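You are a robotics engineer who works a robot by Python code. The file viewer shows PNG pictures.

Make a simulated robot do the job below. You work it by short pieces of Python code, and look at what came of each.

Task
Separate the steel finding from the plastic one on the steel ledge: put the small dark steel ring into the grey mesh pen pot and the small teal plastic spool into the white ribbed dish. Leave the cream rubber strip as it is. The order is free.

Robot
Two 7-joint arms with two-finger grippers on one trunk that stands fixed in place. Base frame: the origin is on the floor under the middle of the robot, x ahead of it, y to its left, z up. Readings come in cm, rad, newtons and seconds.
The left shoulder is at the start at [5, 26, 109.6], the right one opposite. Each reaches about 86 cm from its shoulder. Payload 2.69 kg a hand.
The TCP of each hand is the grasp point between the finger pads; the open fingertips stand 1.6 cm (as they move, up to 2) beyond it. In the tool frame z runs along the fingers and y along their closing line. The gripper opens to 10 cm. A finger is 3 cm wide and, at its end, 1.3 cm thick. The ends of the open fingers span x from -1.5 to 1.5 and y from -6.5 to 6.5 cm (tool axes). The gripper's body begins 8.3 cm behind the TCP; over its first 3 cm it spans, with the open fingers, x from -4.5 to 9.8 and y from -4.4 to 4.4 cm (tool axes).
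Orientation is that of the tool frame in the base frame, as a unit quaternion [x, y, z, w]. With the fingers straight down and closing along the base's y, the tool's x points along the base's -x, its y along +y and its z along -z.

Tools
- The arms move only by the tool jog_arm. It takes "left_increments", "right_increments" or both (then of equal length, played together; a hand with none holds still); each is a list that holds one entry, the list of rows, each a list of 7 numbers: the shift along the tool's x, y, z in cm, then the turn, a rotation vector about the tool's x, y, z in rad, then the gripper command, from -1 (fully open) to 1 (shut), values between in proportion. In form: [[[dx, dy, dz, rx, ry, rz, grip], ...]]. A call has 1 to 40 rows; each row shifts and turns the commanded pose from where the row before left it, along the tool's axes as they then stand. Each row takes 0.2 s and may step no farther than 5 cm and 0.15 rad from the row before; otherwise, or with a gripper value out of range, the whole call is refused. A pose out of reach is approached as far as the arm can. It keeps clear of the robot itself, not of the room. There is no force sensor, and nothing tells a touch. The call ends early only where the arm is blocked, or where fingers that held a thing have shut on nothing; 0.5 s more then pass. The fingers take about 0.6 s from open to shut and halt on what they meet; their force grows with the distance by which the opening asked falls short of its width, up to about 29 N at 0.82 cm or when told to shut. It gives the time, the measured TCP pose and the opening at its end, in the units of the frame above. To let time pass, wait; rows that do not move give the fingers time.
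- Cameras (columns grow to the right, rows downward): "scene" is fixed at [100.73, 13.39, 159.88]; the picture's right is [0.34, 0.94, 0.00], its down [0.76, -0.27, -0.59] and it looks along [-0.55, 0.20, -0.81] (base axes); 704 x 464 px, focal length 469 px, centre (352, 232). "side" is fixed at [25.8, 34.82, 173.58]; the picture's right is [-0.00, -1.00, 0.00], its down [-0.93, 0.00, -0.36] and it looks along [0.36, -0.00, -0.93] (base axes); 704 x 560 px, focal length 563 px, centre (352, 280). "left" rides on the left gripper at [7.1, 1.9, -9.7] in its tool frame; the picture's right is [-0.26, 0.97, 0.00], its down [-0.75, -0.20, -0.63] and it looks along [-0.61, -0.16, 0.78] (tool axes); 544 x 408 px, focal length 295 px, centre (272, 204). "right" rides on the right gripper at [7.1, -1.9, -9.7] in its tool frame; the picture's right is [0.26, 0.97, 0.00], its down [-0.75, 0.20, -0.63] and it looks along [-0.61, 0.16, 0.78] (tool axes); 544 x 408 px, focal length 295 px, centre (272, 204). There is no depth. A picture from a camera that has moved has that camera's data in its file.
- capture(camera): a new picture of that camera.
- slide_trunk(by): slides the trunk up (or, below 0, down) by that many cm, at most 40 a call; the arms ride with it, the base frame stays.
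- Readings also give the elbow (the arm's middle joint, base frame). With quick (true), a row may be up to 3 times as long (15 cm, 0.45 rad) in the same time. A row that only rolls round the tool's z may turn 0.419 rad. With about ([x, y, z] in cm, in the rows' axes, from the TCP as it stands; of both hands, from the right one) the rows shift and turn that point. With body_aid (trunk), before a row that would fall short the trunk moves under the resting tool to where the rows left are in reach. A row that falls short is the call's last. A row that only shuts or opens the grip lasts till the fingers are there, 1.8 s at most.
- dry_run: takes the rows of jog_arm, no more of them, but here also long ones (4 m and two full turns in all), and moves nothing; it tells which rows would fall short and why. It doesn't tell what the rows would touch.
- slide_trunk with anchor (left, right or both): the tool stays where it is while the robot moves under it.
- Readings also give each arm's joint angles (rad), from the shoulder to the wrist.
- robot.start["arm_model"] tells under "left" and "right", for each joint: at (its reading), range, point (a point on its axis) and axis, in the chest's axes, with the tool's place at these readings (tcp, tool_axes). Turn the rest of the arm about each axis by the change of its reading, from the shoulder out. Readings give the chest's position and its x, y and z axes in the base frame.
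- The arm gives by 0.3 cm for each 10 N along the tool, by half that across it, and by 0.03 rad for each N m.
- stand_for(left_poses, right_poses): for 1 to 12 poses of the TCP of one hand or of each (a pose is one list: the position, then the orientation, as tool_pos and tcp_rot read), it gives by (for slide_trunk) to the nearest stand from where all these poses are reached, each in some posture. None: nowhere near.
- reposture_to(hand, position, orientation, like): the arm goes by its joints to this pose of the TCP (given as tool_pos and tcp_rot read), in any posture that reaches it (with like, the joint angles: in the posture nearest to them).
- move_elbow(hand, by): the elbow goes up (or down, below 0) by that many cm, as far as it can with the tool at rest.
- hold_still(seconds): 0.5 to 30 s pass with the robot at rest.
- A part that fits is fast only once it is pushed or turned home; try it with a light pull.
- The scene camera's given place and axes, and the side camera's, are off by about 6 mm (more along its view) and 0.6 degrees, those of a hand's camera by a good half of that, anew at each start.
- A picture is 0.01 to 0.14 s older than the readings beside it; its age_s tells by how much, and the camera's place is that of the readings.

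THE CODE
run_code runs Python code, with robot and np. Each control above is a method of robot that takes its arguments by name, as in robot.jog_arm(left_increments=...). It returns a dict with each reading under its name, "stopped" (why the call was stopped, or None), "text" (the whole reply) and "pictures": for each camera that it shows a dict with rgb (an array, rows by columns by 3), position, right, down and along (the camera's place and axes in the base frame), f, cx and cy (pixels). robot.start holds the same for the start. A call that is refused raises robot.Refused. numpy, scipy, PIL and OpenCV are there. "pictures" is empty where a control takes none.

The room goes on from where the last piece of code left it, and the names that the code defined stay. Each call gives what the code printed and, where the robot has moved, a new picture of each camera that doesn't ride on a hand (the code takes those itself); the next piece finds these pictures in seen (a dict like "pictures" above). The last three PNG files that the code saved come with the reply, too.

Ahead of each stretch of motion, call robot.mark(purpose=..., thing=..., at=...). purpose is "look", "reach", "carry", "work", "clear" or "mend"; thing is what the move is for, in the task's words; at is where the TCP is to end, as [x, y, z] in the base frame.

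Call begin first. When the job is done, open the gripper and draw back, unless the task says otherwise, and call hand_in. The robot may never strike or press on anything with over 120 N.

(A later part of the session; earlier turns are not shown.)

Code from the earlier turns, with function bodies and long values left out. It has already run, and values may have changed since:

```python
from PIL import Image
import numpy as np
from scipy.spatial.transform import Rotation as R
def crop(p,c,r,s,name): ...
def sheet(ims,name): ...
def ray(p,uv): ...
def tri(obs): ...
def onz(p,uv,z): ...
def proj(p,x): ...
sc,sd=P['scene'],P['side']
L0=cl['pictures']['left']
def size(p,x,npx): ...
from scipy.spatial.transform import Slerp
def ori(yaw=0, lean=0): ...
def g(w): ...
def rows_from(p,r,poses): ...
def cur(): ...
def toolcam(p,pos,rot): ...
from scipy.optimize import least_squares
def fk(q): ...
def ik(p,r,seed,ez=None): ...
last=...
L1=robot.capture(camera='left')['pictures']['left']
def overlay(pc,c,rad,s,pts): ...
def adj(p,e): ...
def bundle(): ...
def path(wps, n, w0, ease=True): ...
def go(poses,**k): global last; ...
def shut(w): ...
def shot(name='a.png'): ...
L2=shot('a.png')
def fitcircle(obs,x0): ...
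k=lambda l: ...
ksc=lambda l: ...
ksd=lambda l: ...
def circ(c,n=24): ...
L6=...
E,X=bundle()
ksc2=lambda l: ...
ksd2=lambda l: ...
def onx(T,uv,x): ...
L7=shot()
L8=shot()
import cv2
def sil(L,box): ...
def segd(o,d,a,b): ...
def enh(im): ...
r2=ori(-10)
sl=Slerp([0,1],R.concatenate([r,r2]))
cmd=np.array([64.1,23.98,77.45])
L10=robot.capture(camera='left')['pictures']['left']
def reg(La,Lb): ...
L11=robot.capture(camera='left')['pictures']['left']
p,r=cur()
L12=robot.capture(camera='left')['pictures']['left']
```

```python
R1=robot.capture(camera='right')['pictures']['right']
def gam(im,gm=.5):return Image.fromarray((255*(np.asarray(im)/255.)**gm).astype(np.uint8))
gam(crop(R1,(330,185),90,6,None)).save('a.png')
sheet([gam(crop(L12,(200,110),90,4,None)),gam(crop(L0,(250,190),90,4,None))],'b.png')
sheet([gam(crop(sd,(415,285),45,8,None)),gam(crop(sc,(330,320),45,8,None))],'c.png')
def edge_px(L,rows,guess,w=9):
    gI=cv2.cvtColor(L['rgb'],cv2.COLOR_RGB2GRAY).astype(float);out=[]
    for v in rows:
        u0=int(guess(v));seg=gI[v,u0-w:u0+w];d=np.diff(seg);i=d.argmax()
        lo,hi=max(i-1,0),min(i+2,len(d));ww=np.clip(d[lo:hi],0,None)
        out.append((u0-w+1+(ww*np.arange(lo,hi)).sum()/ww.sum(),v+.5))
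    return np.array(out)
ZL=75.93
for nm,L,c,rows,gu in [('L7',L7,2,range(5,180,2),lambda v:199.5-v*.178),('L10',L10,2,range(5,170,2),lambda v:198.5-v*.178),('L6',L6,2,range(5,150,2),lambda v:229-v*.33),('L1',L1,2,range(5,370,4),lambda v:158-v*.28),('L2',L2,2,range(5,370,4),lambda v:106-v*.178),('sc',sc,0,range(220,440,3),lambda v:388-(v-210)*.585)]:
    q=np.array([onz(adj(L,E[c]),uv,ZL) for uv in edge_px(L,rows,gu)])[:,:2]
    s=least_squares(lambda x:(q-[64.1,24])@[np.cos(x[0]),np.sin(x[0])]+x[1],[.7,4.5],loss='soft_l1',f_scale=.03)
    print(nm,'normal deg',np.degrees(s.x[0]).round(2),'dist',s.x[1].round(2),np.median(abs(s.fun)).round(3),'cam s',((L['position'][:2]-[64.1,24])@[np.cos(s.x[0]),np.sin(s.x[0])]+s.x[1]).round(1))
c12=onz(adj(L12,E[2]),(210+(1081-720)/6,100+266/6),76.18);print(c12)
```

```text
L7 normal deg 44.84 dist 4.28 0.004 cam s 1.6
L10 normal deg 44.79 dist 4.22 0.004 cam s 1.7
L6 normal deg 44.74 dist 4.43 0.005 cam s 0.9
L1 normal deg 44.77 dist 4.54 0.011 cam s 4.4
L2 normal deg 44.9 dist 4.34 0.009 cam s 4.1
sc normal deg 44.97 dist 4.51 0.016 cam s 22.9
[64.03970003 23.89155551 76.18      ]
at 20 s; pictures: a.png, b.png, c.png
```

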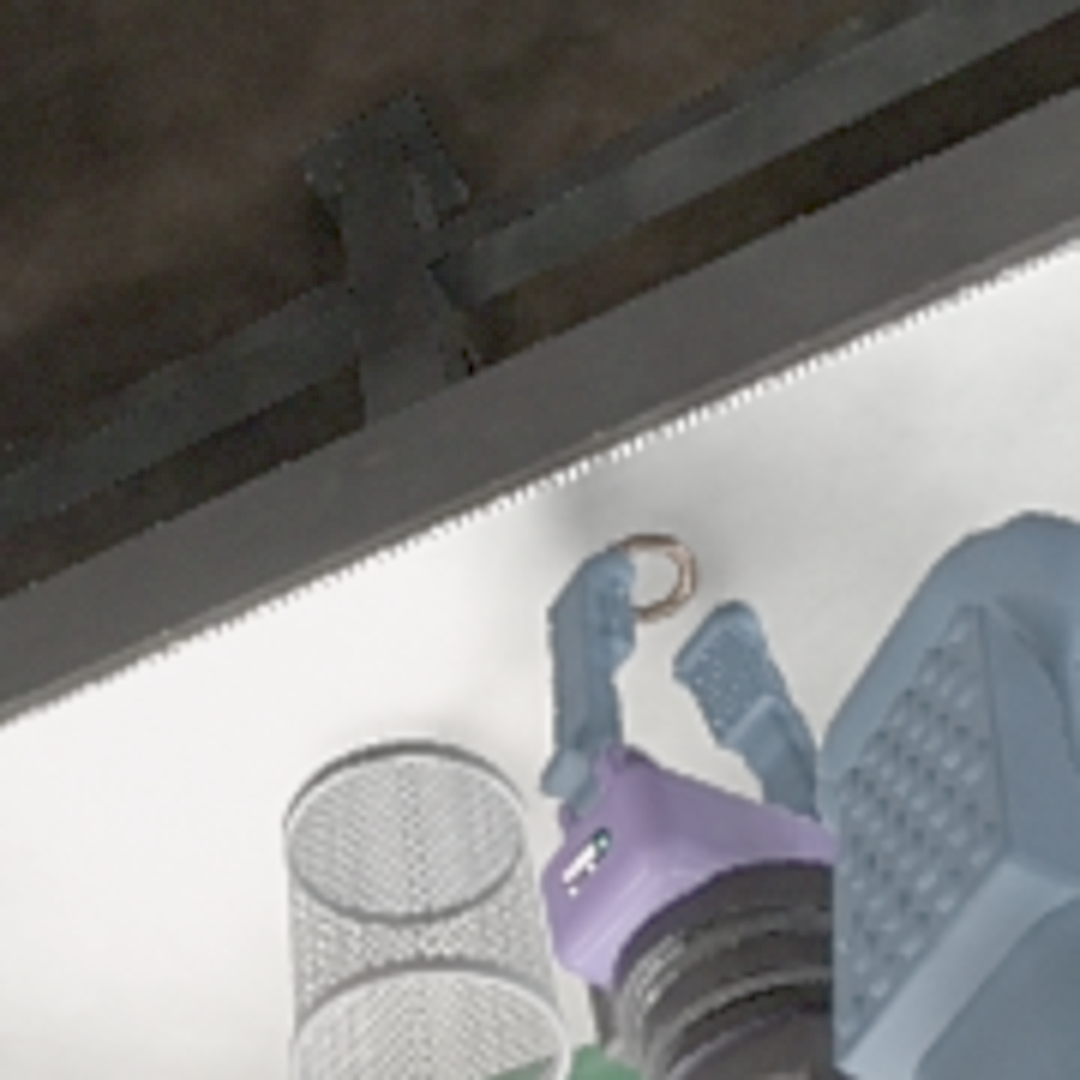

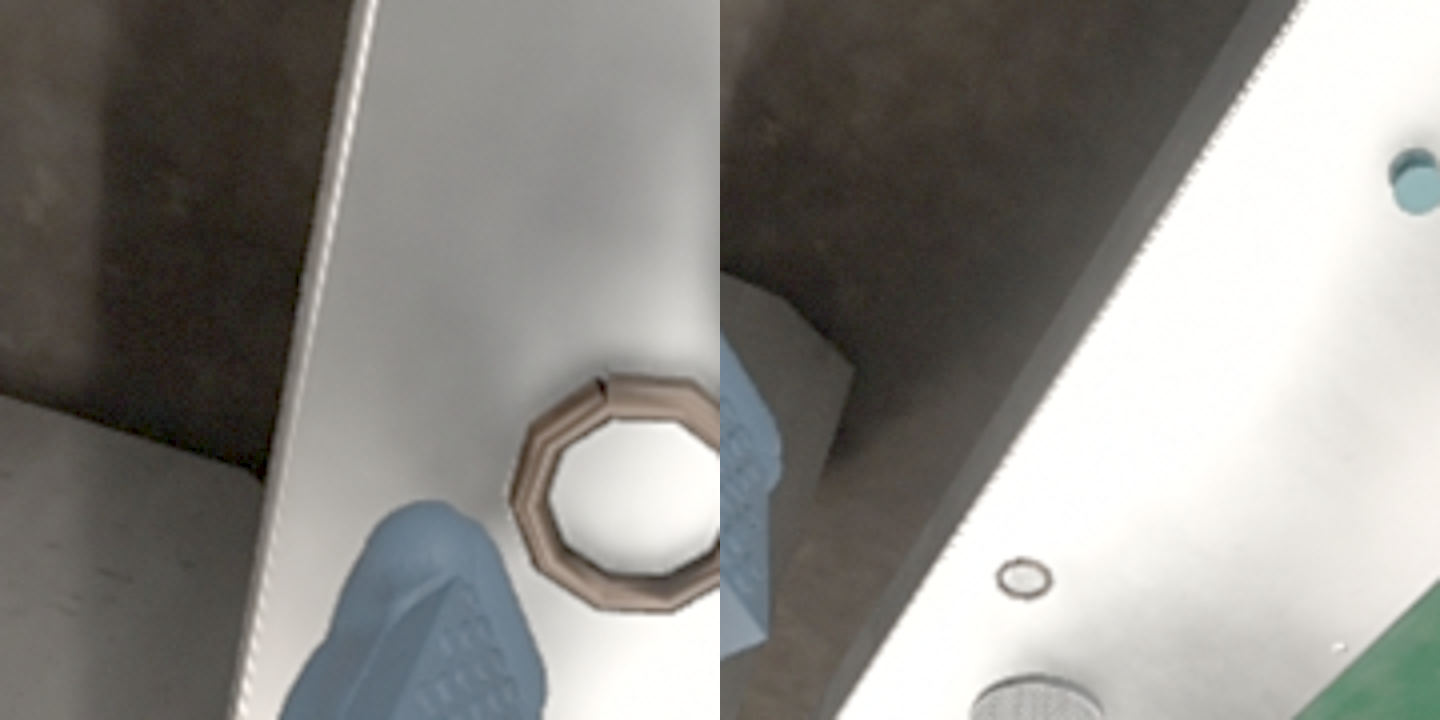

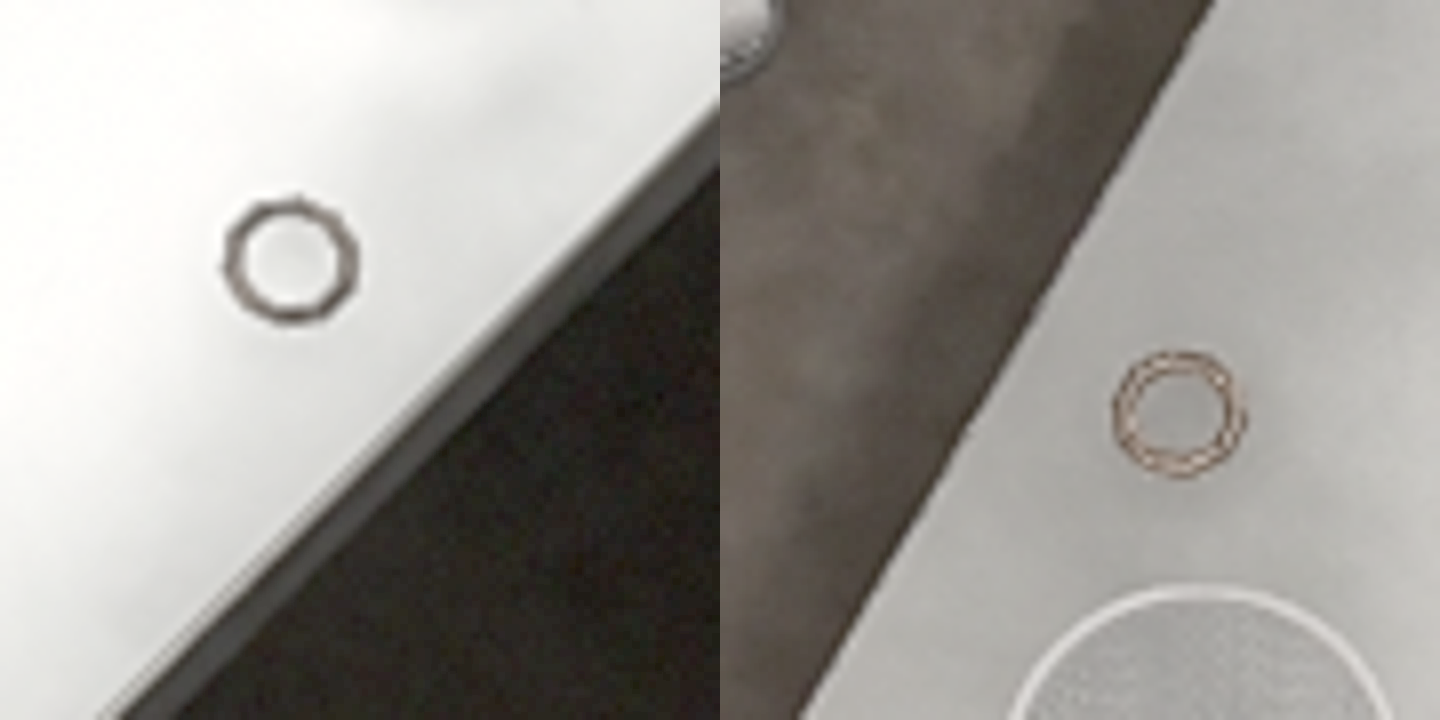

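```python
n=np.array([np.cos(np.radians(44.85)),np.sin(np.radians(44.85)),0]);UP=np.array([0,0,1.]);rS=ori(-45.15)
def pitch(a): return rS*R.from_rotvec([-np.radians(90-a),0,0])
e0=np.array([64.08,23.97,75.93])-4.35*n
def SP(s,z): return e0+s*n+z*UP
p,r=cur()
for al in (25,30):
  for roll in (0,30):
    rP=ori(-4.5,21)*R.from_rotvec([0,0,np.radians(roll)])
    wp=[(SP(4.35,2),rS,0),(SP(.5,2),rS,0),(SP(.3,4),rS,0),(SP(-5,4),pitch(50),0),(SP(-4.5,1),pitch(al),0),(SP(-1.5,1),pitch(al),0),(SP(-1.5,3),pitch(al),0),((65,21,90),pitch(50),0),((75,20.6,91),rP,0),((76.5,20.6,84),rP,0)]
    print(al,roll,robot.dry_run(left_increments=[rows_from(p,r,wp)])['text'])
for ez in (96,100,104):
    q,c=ik(SP(-1.5,1),pitch(25),np.array(last['left_joint angles']),ez);print(q.round(2),round(c,4),fk(q)[2].round(1))
```

```text
25 0 every row is in reach
25 30 every row is in reach
30 0 every row is in reach
30 30 every row is in reach
[ 1.14  0.31 -1.7   1.42  0.17 -1.79  0.46] 0.0001 [34.  34.2 96. ]
[ 1.29  0.27 -1.92  1.42  0.37 -1.75  0.61] 0.0001 [ 35.8  33.2 100. ]
[ 1.43  0.21 -2.14  1.42  0.57 -1.67  0.75] 0.0001 [ 37.1  31.2 104. ]
at 20 s; pictures: scene, side
```

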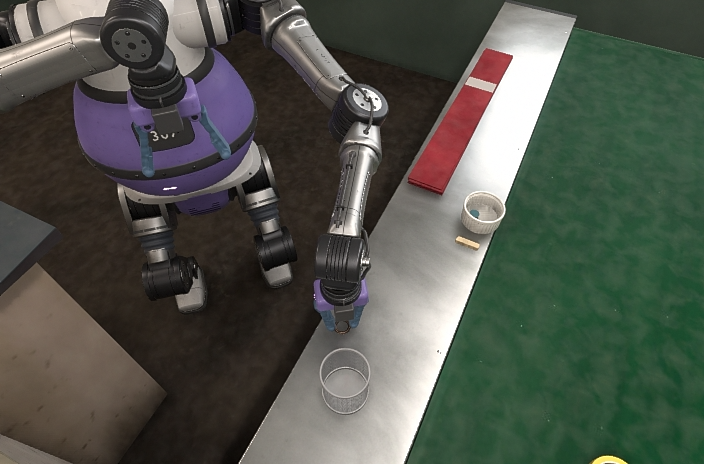

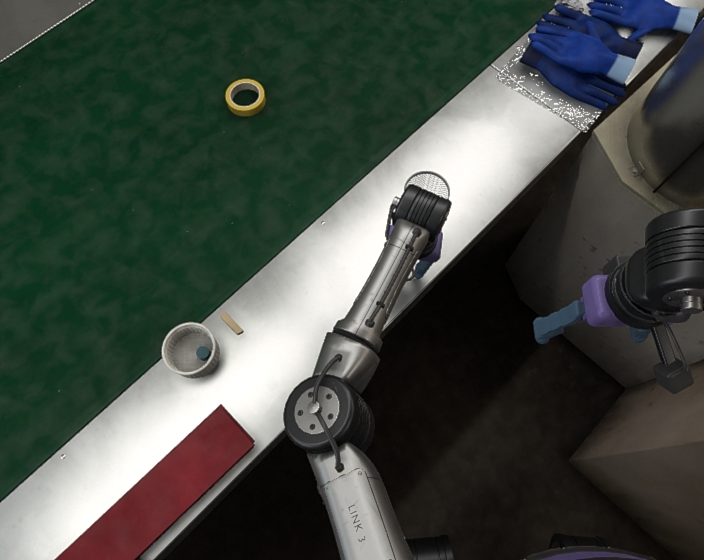

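```python
CMD=[np.array([64.11,23.92,79.52]),cur()[1]]
def goc(poses):
    global last
    last=robot.jog_arm(left_increments=[rows_from(*CMD,poses)])
    f=fk(np.array(last['left_joint angles']))
    CMD[:]=[np.array(poses[-1][0],float),poses[-1][1]] if not last['stopped'] else [(f[0]+cur()[0])/2,cur()[1]]
    print(last['stopped'],last['time_s'],'cmd',CMD[0].round(2),'read',last['left_tool_pos'],'fk',f[0].round(2),'rot err',(CMD[1].inv()*cur()[1]).as_rotvec().round(3),'w',last['left_grip_width'],last['left_joint angles'],last['chest position'])
def cap(): return robot.capture(camera='left')['pictures']['left']
p,r=CMD;sl=Slerp([0,1],R.concatenate([r,rS]));t=np.array([64.07,23.93,77.87])
robot.mark(purpose='mend',thing='small dark steel ring',at=t.tolist())
goc([(p+(t-p)*u,sl(v),g(3.9)) for u,v in ((0.03,.14),(.12,.37),(.3,.6),(.55,.83),(.85,1),(1,1))]+[(t,rS,g(2.85))])
L13=cap()
sheet([crop(L11,(270,160),60,6,None),crop(L13,(270,160),60,6,None)],'a.png')
Image.fromarray(L13['rgb']).resize((1360,1020),Image.BICUBIC).save('b.png')
```

```text
None 21.8 cmd [64.07 23.93 77.87] read [63.97, 24.03, 77.94] fk [64.03 24.1  77.9 ] rot err [-0.003 -0.003  0.   ] w 3.03 [1.241, 0.393, -1.236, 0.913, 1.204, -1.539, -0.314] [0.07, 0.01, 109.71]
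at 22 s; pictures: scene, side, a.png, b.png
```

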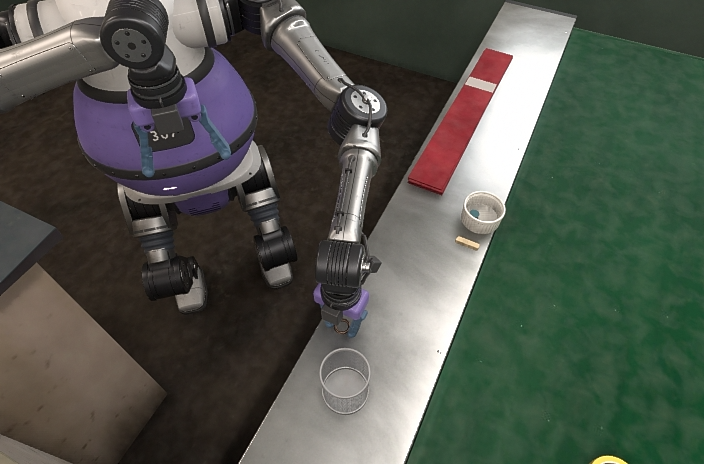

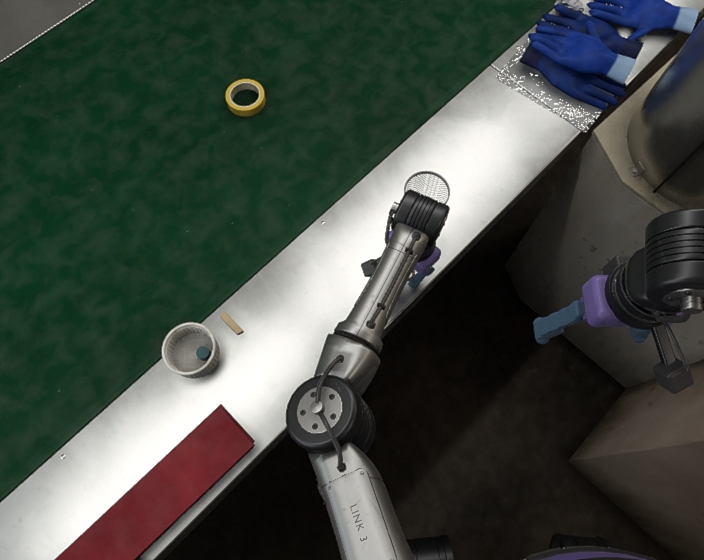

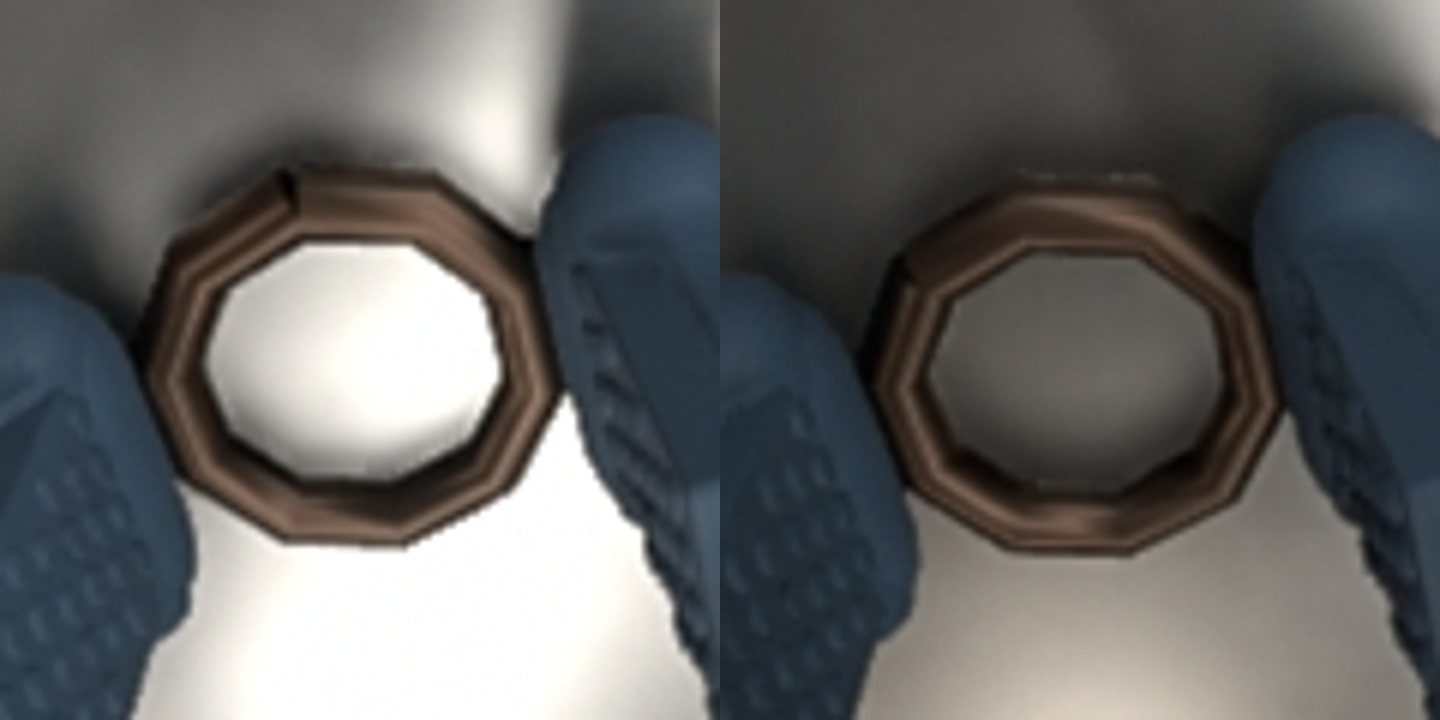

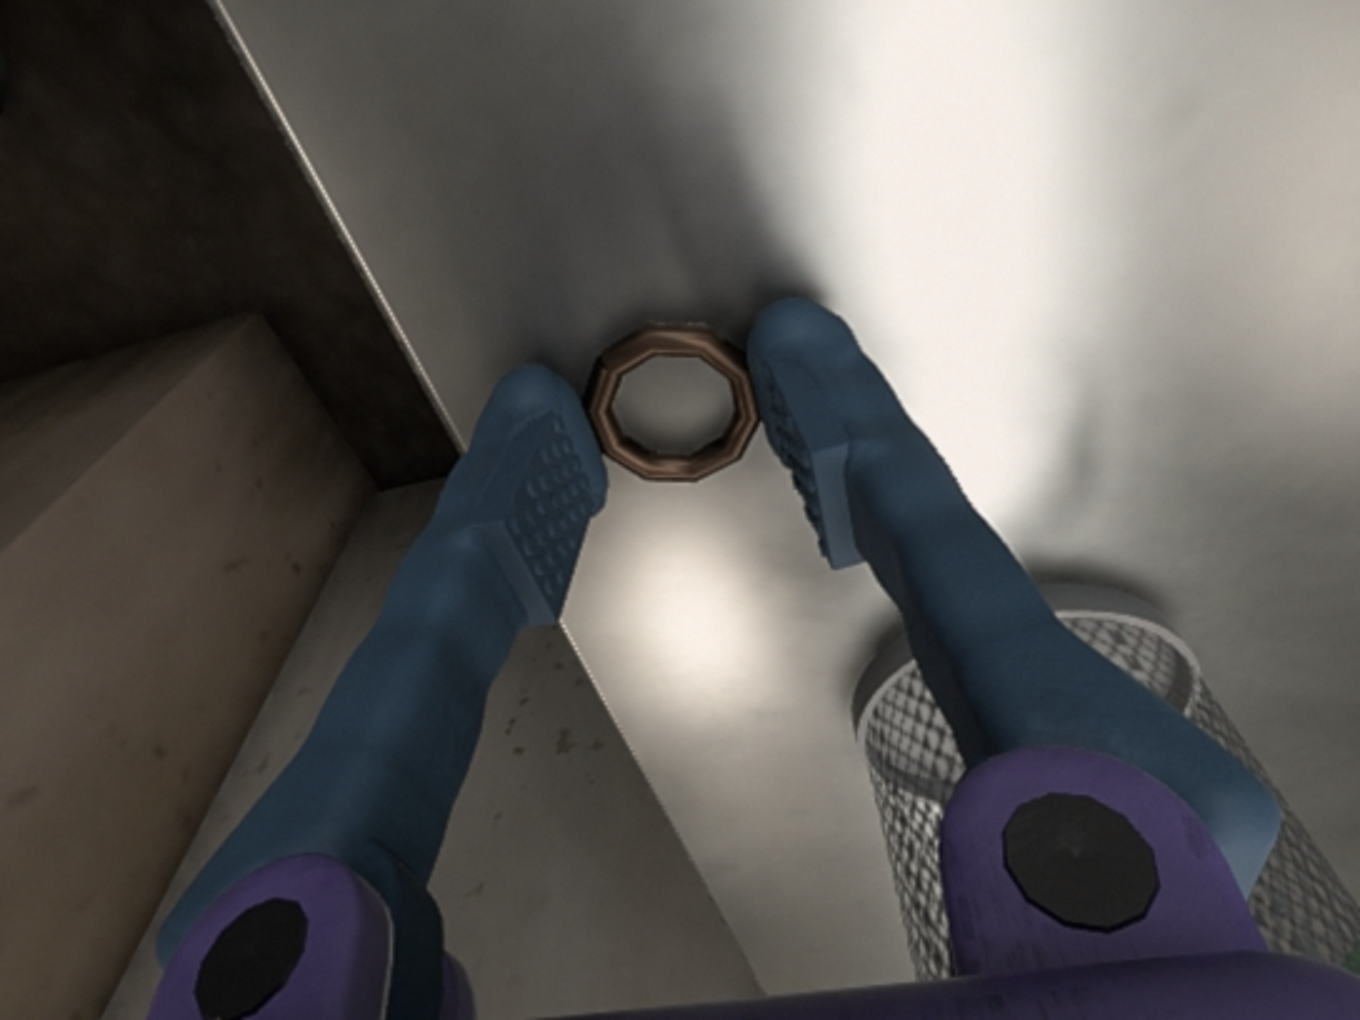

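```python
robot.mark(purpose='mend',thing='small dark steel ring',at=[64.07,23.93,78.9])
p=CMD[0].copy()
goc([(p+[0,0,z],rS,g(2.85)) for z in (0.15,0.5,1.0)])
L14=cap()
sheet([crop(L13,(270,160),60,6,None),crop(L14,(270,160),60,6,None)],'a.png')
```

```text
None 22.8 cmd [64.07 23.93 78.87] read [64.01, 23.92, 78.96] fk [63.94 24.06 78.85] rot err [-0.005 -0.002  0.   ] w 2.84 [1.251, 0.4, -1.23, 0.932, 1.206, -1.559, -0.302] [0.09, 0.02, 109.71]
at 23 s; pictures: scene, side, a.png
```

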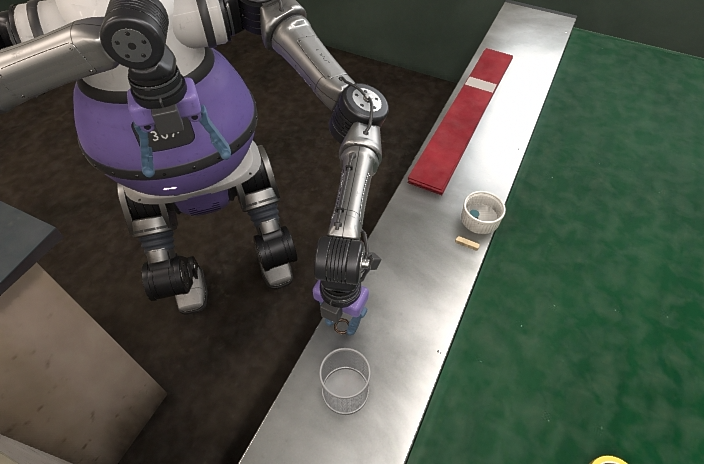

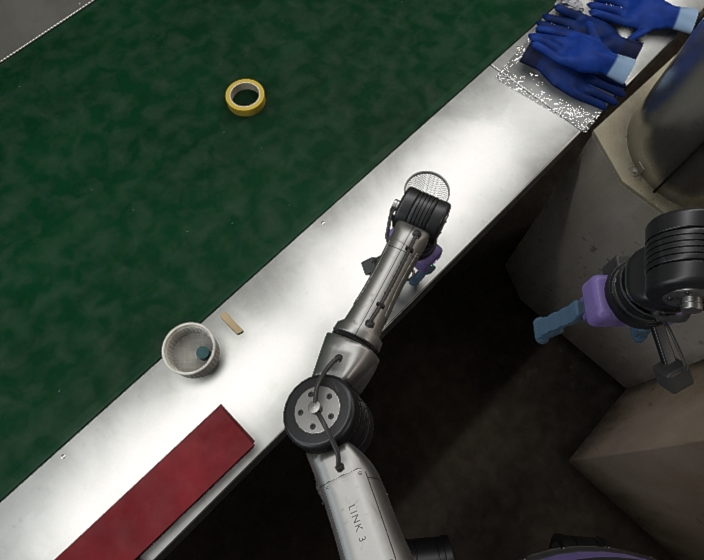

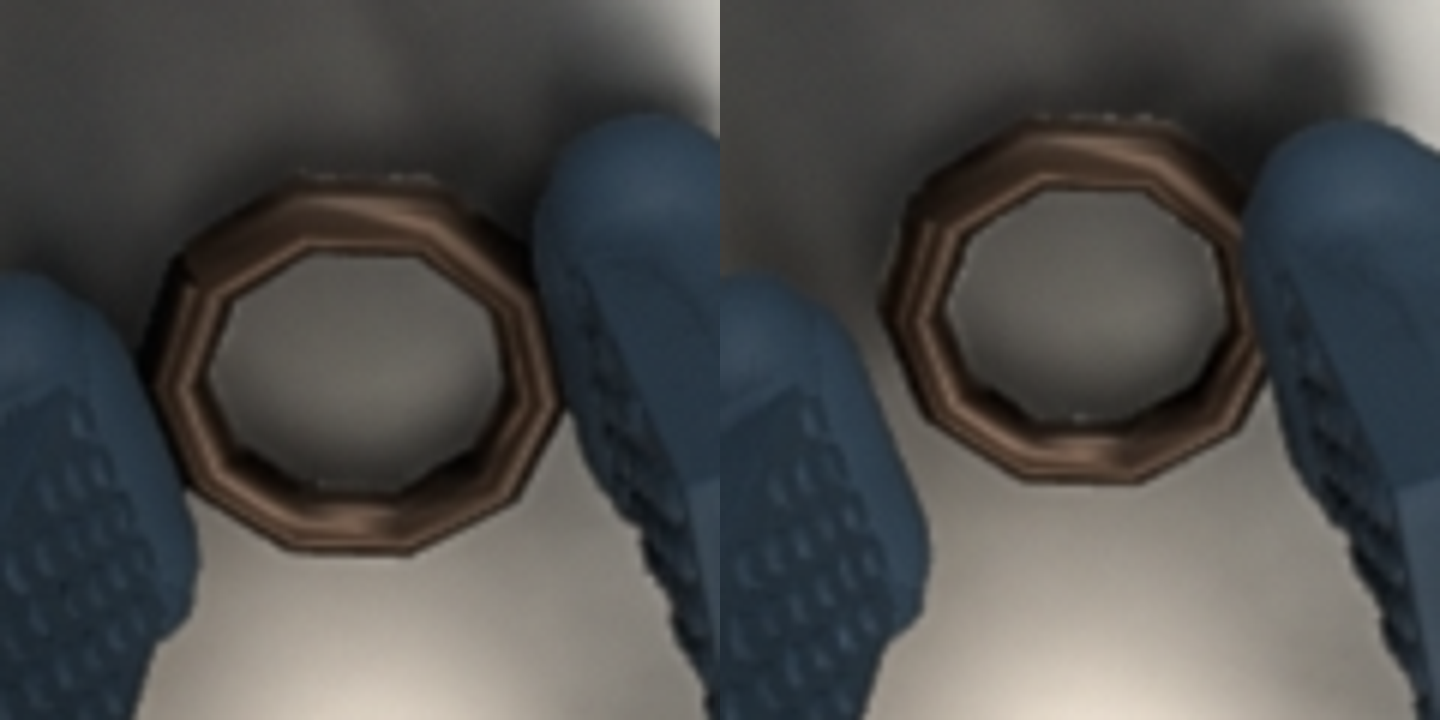

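```python
def edge_s(L,rows):
    A=adj(L,E[2]);tt=np.cross(UP,n)
    a,b=proj(A,e0+5*tt),proj(A,e0-5*tt)
    gu=lambda v:a[0]+(b[0]-a[0])*(v-a[1])/(b[1]-a[1])
    return np.median([(onz(A,uv,ZL-.1)-e0)@n for uv in edge_px(L,rows,gu,12)])
for L,uv in ((L13,(210+357/6,100+366/6)),(L14,(210+(1087-720)/6,100+305/6))):
    c=onz(adj(L,E[2]),uv,76.18);es=edge_s(L,range(40,135,2));print('ring s',(c-e0)@n,'edge s',es,'gap',(c-e0)@n-es)
p=CMD[0].copy();p[2]=77.93
robot.mark(purpose='mend',thing='small dark steel ring',at=(p-3.3*n).tolist())
goc([(p+[0,0,.8],rS,g(3.4)),(p+[0,0,.25],rS,g(3.4)),(p,rS,g(3.4))]+[(p-d*n,rS,g(3.4)) for d in (0.3,1.1,2.0,2.8,3.3)])
L15=cap()
crop(L15,(270,140),100,5,'a.png')
print(edge_s(L15,range(20,110,2)))
```

```text
ring s 4.392539809023912 edge s 0.08804214756706596 gap 4.304497661456846
ring s 4.428708682543057 edge s 0.1201281672933332 gap 4.308580515249724
None 24.8 cmd [61.73 21.6  77.93] read [61.82, 21.55, 77.87] fk [61.72 21.65 77.92] rot err [-0.005 -0.002  0.   ] w 3.39 [1.222, 0.428, -1.26, 1.072, 1.213, -1.552, -0.19] [0.09, 0.02, 109.74]
0.14541891270400234
at 25 s; pictures: scene, side, a.png
```

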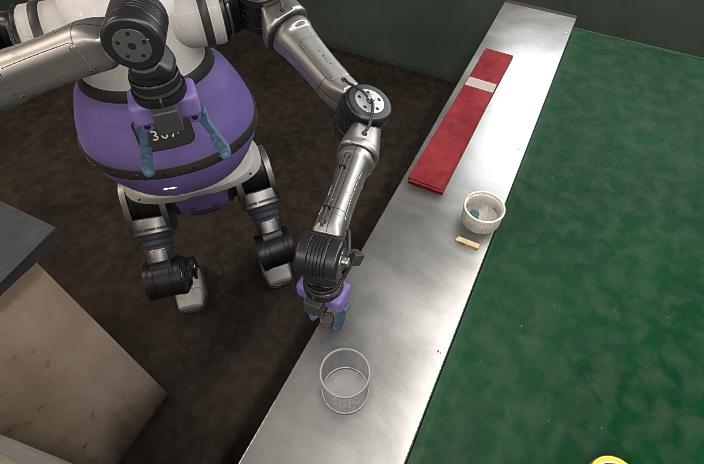

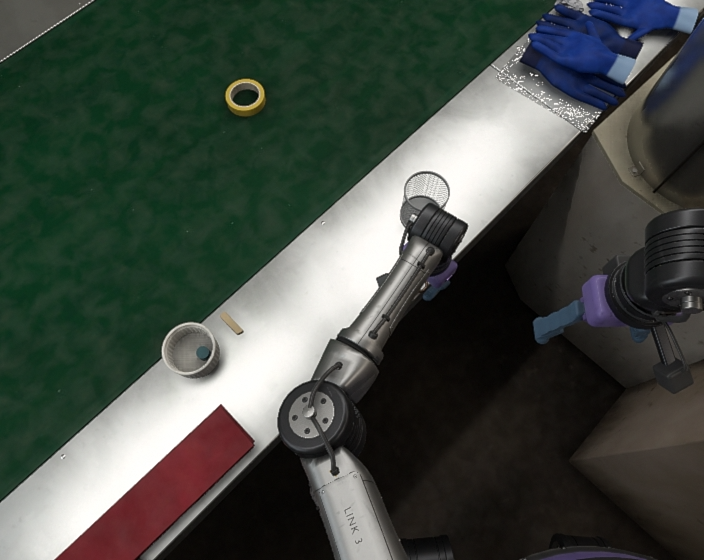

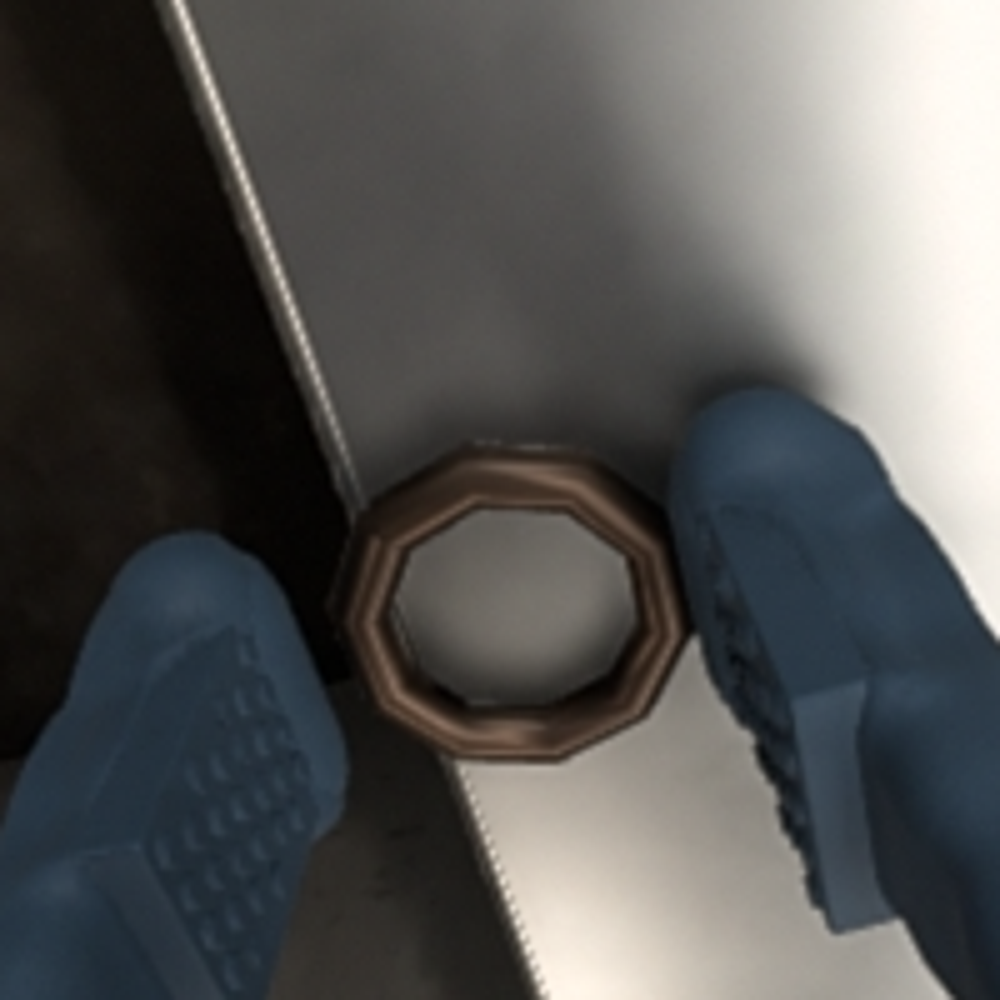

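```python
def prof(L,t0,t1):
    A=adj(L,E[2]);tt=np.cross(UP,n);gI=cv2.cvtColor(L['rgb'],cv2.COLOR_RGB2GRAY).astype(np.float32)
    from scipy.ndimage import map_coordinates
    out=[]
    for s in np.arange(-.4,.6,.04):
        uv=np.array([proj(A,SP(s,-.08)+t*tt) for t in np.linspace(t0,t1,60)])-.5
        out.append((round(float(s),2),int(map_coordinates(gI,[uv[:,1],uv[:,0]],order=1).mean())))
    return out
print(prof(L15,2.5,6));print(prof(L15,-7,-2.5))
c=onz(adj(L15,E[2]),(170+514/5,40+607/5),76.18);print((c-e0)@n,(c-e0)@np.cross(UP,n))
```

```text
[(-0.4, 12), (-0.36, 12), (-0.32, 11), (-0.28, 11), (-0.24, 12), (-0.2, 12), (-0.16, 12), (-0.12, 12), (-0.08, 11), (-0.04, 10), (-0.0, 20), (0.04, 46), (0.08, 61), (0.12, 84), (0.16, 152), (0.2, 181), (0.24, 108), (0.28, 75), (0.32, 78), (0.36, 79), (0.4, 79), (0.44, 79), (0.48, 78), (0.52, 78), (0.56, 79)]
[(-0.4, 32), (-0.36, 32), (-0.32, 32), (-0.28, 32), (-0.24, 31), (-0.2, 31), (-0.16, 31), (-0.12, 31), (-0.08, 30), (-0.04, 30), (-0.0, 35), (0.04, 46), (0.08, 60), (0.12, 92), (0.16, 143), (0.2, 188), (0.24, 201), (0.28, 217), (0.32, 222), (0.36, 223), (0.4, 223), (0.44, 223), (0.48, 223), (0.52, 224), (0.56, 224)]
1.2544746374537772 -0.10126222055333059
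at 25 s; pictures: none, as the robot has not moved
```

```python
p=CMD[0].copy()
robot.mark(purpose='mend',thing='small dark steel ring',at=(p-.72*n).tolist())
goc([(p-d*n,rS,g(3.4)) for d in (0.3,0.57,0.72)])
L16=cap()
crop(L16,(270,140),100,5,'a.png')
print(prof(L16,2.5,6))
```

```text
None 25.7 cmd [61.22 21.09 77.93] read [61.28, 21.03, 77.96] fk [61.17 21.12 77.88] rot err [-0.005 -0.002 -0.002] w 3.39 [1.215, 0.433, -1.26, 1.105, 1.208, -1.557, -0.164] [0.08, 0.01, 109.74]
[(-0.4, 12), (-0.36, 12), (-0.32, 12), (-0.28, 12), (-0.24, 12), (-0.2, 12), (-0.16, 12), (-0.12, 12), (-0.08, 12), (-0.04, 12), (-0.0, 25), (0.04, 50), (0.08, 61), (0.12, 88), (0.16, 162), (0.2, 175), (0.24, 99), (0.28, 75), (0.32, 79), (0.36, 79), (0.4, 80), (0.44, 80), (0.48, 80), (0.52, 80), (0.56, 80)]
at 26 s; pictures: scene, side, a.png
```

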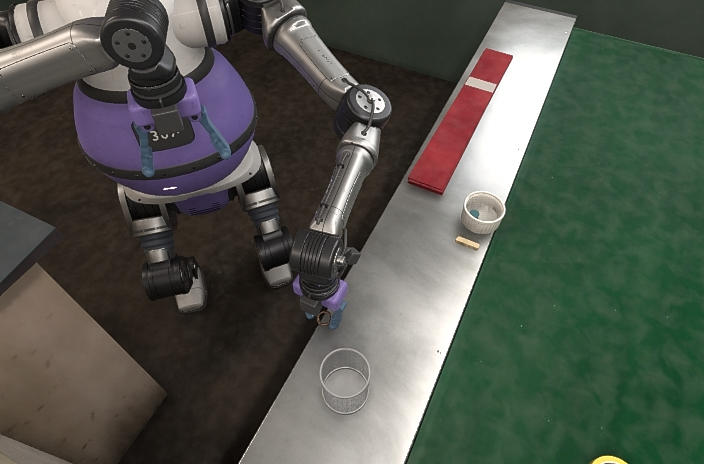

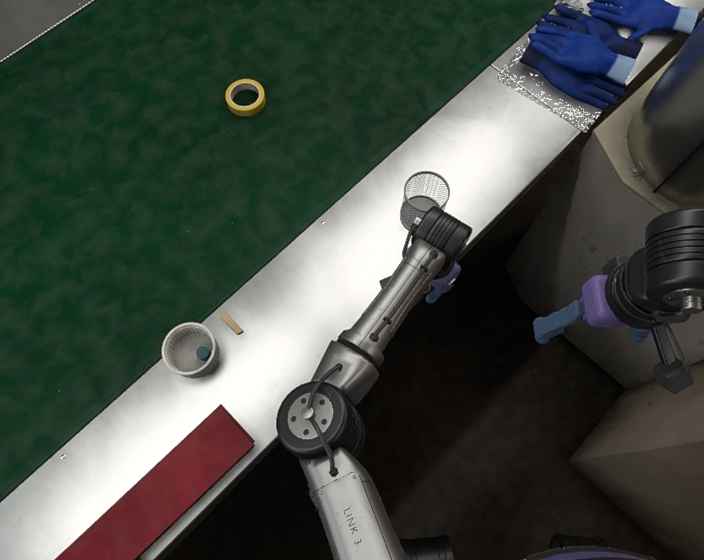

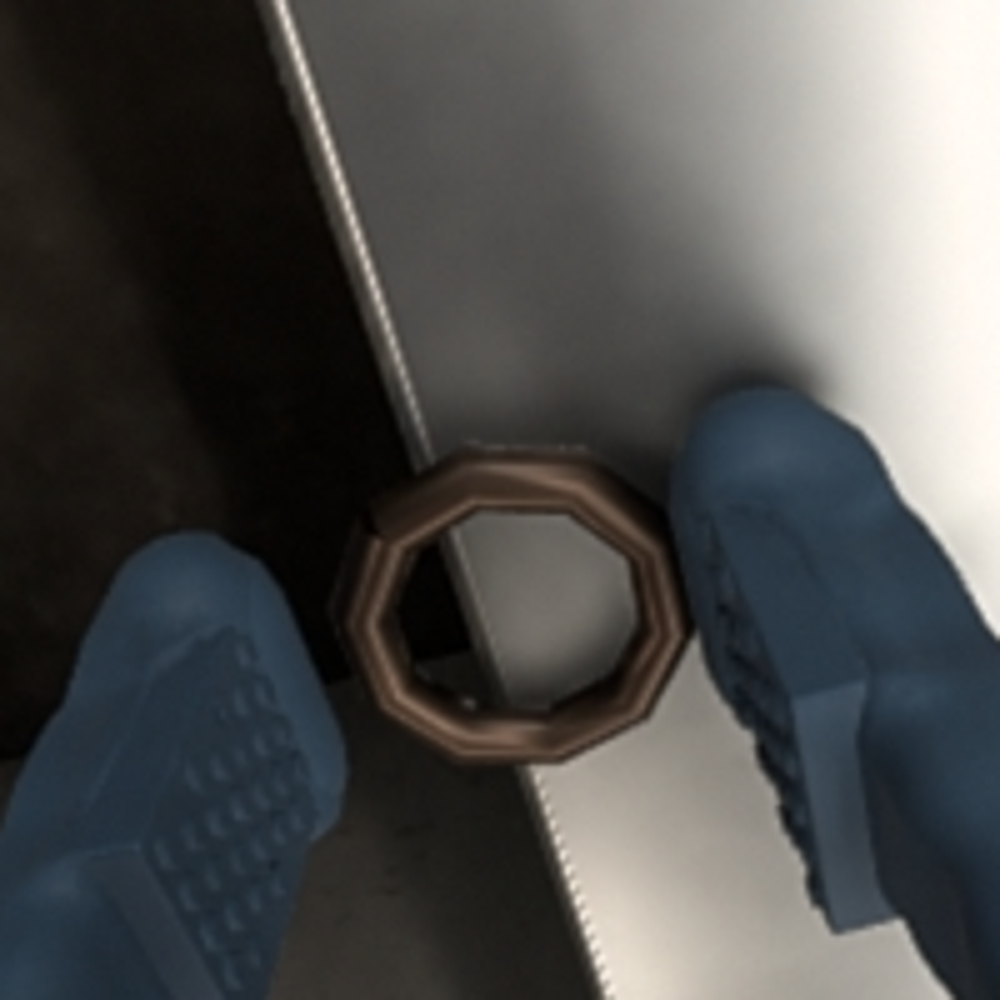

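```python
tt=np.cross(UP,n)
c=onz(adj(L16,E[2]),(170+514/5,40+609/5),76.18);print('ring',(c-e0)@n,(c-e0)@tt,'cmd',(CMD[0]-e0)@n,(CMD[0]-e0)@tt)
s0=(CMD[0]-e0)@n;t0=(CMD[0]-e0)@tt-.05
def SQ(s,z):return SP(s,z)+t0*tt
key=[(s0,2.4,90,3.4),(s0,3.3,89,3.4),(s0-.2,4.0,85,3.4),(-.5,4.3,78,3.0),(-1.2,4.3,70,2.6),(-1.9,4.1,62,2.2),(-2.5,3.7,54,2.2),(-3,3.2,46,2.2),(-3.3,2.6,38,2.2),(-3.5,1.9,31,2.2),(-3.5,1.2,26.5,2.2),(-3.4,.8,25,2.2)]
def tipsz(s,z,a,w):
    a=np.radians(a);y=np.array([np.sin(a),np.cos(a)]);zz=np.array([np.cos(a),-np.sin(a)])
    return [np.array([s,z])+k*(w/2+.8)*y+1.2*zz for k in(-1,1)]
for kx in key:print(np.round(tipsz(*kx),2).tolist())
robot.mark(purpose='mend',thing='small dark steel ring',at=SQ(-1.4,2.1).tolist())
goc([(SQ(s,z),pitch(a),g(w)) for s,z,a,w in key])
L17=cap()
gam(Image.fromarray(L17['rgb']).resize((1360,1020),Image.BICUBIC),.7).save('a.png')
R2=robot.capture(camera='right')['pictures']['right']
s2=robot.capture(camera='scene')['pictures']['scene']
gam(crop(s2,(315,315),30,14,None),.7).save('b.png')
```

```text
ring 0.5321496905523547 -0.1189657876736997 cmd 0.29470031807472924 -0.021305690694614472
[[-2.21, 1.2], [2.79, 1.2]]
[[-2.18, 2.06], [2.82, 2.14]]
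[[-2.29, 2.59], [2.69, 3.02]]
[[-2.5, 2.65], [2.0, 3.6]]
[[-2.76, 2.45], [1.18, 3.89]]
[[-3.01, 2.15], [0.34, 3.93]]
[[-3.33, 1.61], [-0.26, 3.85]]
[[-3.53, 1.02], [-0.8, 3.66]]
[[-3.52, 0.36], [-1.18, 3.36]]
[[-3.45, -0.35], [-1.49, 2.91]]
[[-3.27, -1.04], [-1.58, 2.36]]
[[-3.12, -1.43], [-1.51, 2.01]]
None 28.5 cmd [58.64 18.45 76.73] read [58.57, 18.51, 76.91] fk [58.54 18.62 76.78] rot err [-0.006 -0.    -0.003] w 2.2 [1.194, 0.278, -1.801, 1.443, 0.251, -1.822, 0.548] [0.09, 0.02, 109.69]
at 29 s; pictures: scene, side, a.png, b.png
```

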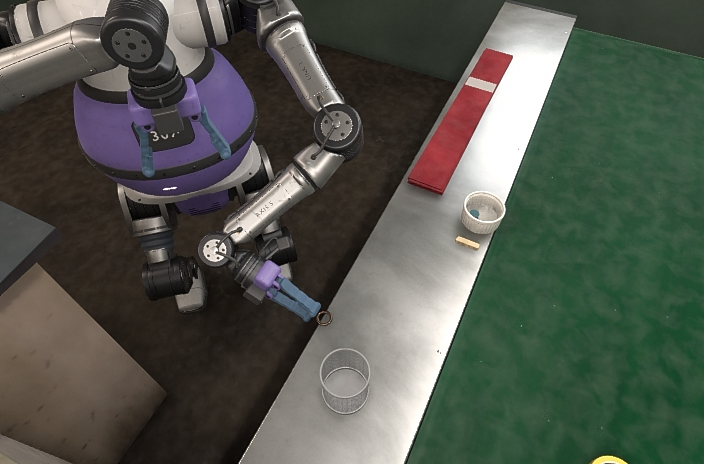

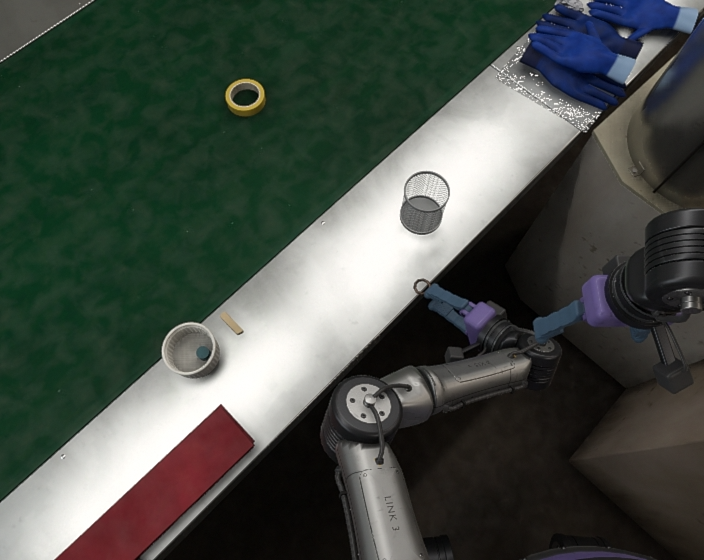

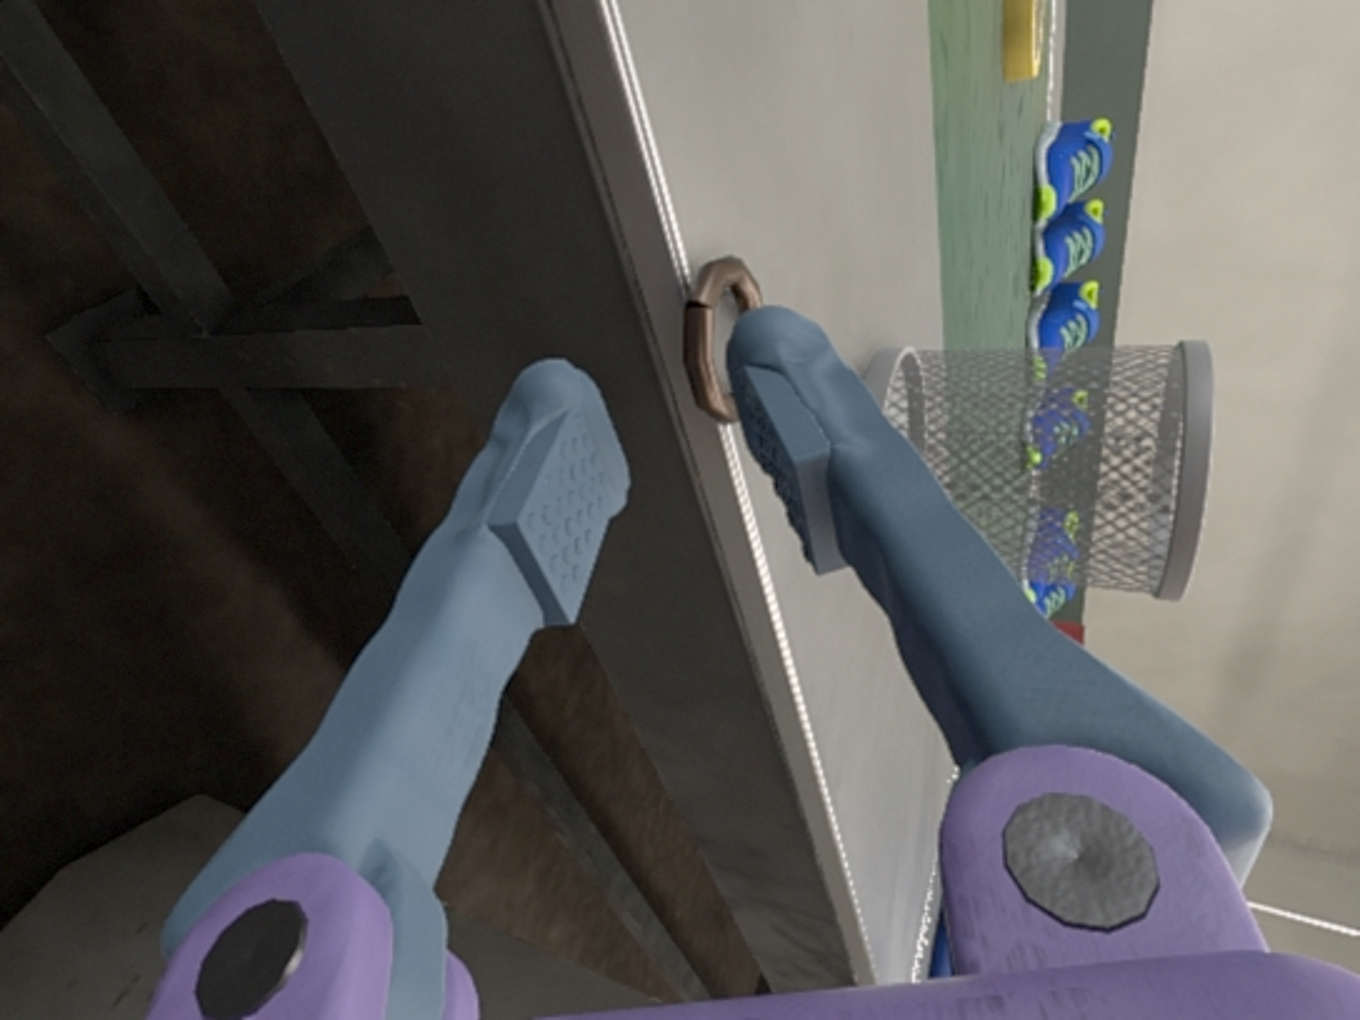

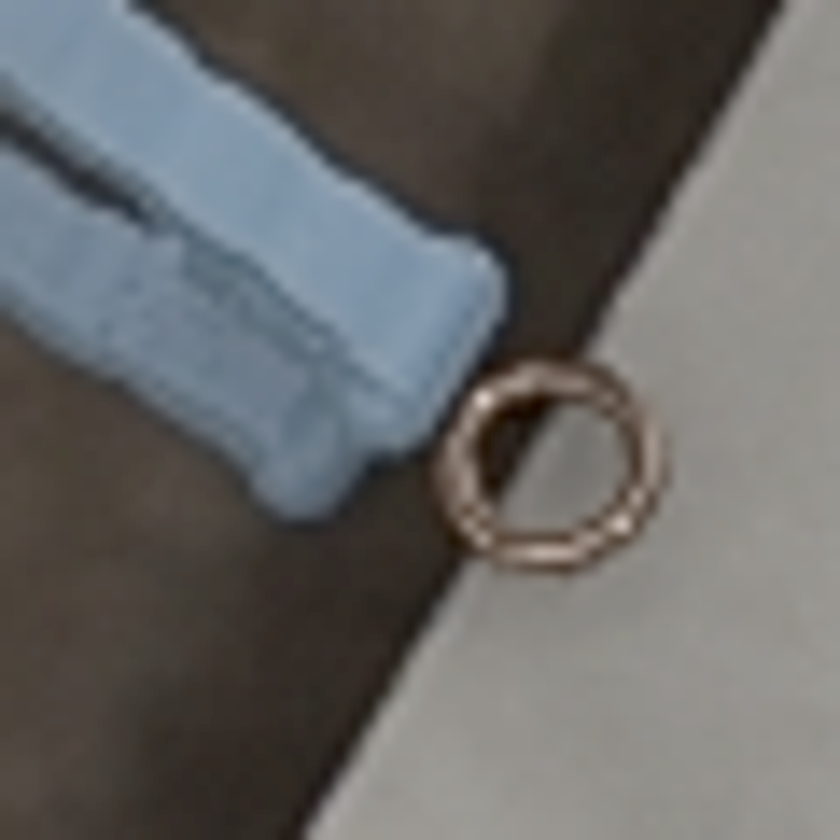

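```python
def ringpts(s,z=.25,t=-.08):return [SP(s+1.43*np.cos(a),z)+(t+1.43*np.sin(a))*tt for a in np.radians(np.arange(18,378,36))]
edge=[SP(0.03,-.08)+t*tt for t in np.arange(-6,6.1,1)]
im0=gam(overlay(adj(L17,E[2]),(270,150),70,5,edge+ringpts(.47)),.7)
goc([(SQ(s,z),pitch(a),g(2.2)) for s,z,a in ((-3.0,.8,29),(-2.3,.82,35),(-1.6,.83,38),(-1.1,.83,38),(-.82,.83,38))])
L18=cap()
sheet([im0,gam(overlay(adj(L18,E[2]),(270,150),70,5,edge+ringpts(.47)),.7)],'a.png')
R2=robot.capture(camera='right')['pictures']['right']
s2=robot.capture(camera='scene')['pictures']['scene'];d2=robot.capture(camera='side')['pictures']['side']
u=proj(adj(R2,E[3]),e0).astype(int)
sheet([gam(crop(s2,(320,315),20,13,None),.7),gam(crop(d2,(425,290),20,13,None),.7),gam(crop(R2,tuple(u),20,13,None),.7)],'b.png')
print('s read',(cur()[0]-e0)@n,'fk',(fk(np.array(last['left_joint angles']))[0]-e0)@n)
```

```text
None 29.8 cmd [60.46 20.27 76.76] read [60.65, 20.25, 76.94] fk [60.43 20.36 76.75] rot err [ 0.001  0.001 -0.002] w 2.2 [1.213, 0.365, -1.674, 1.443, 0.421, -1.674, 0.426] [0.09, 0.02, 109.69]
s read -0.70525931175227 fk -0.7850581162301407
at 30 s; pictures: scene, side, a.png, b.png
```

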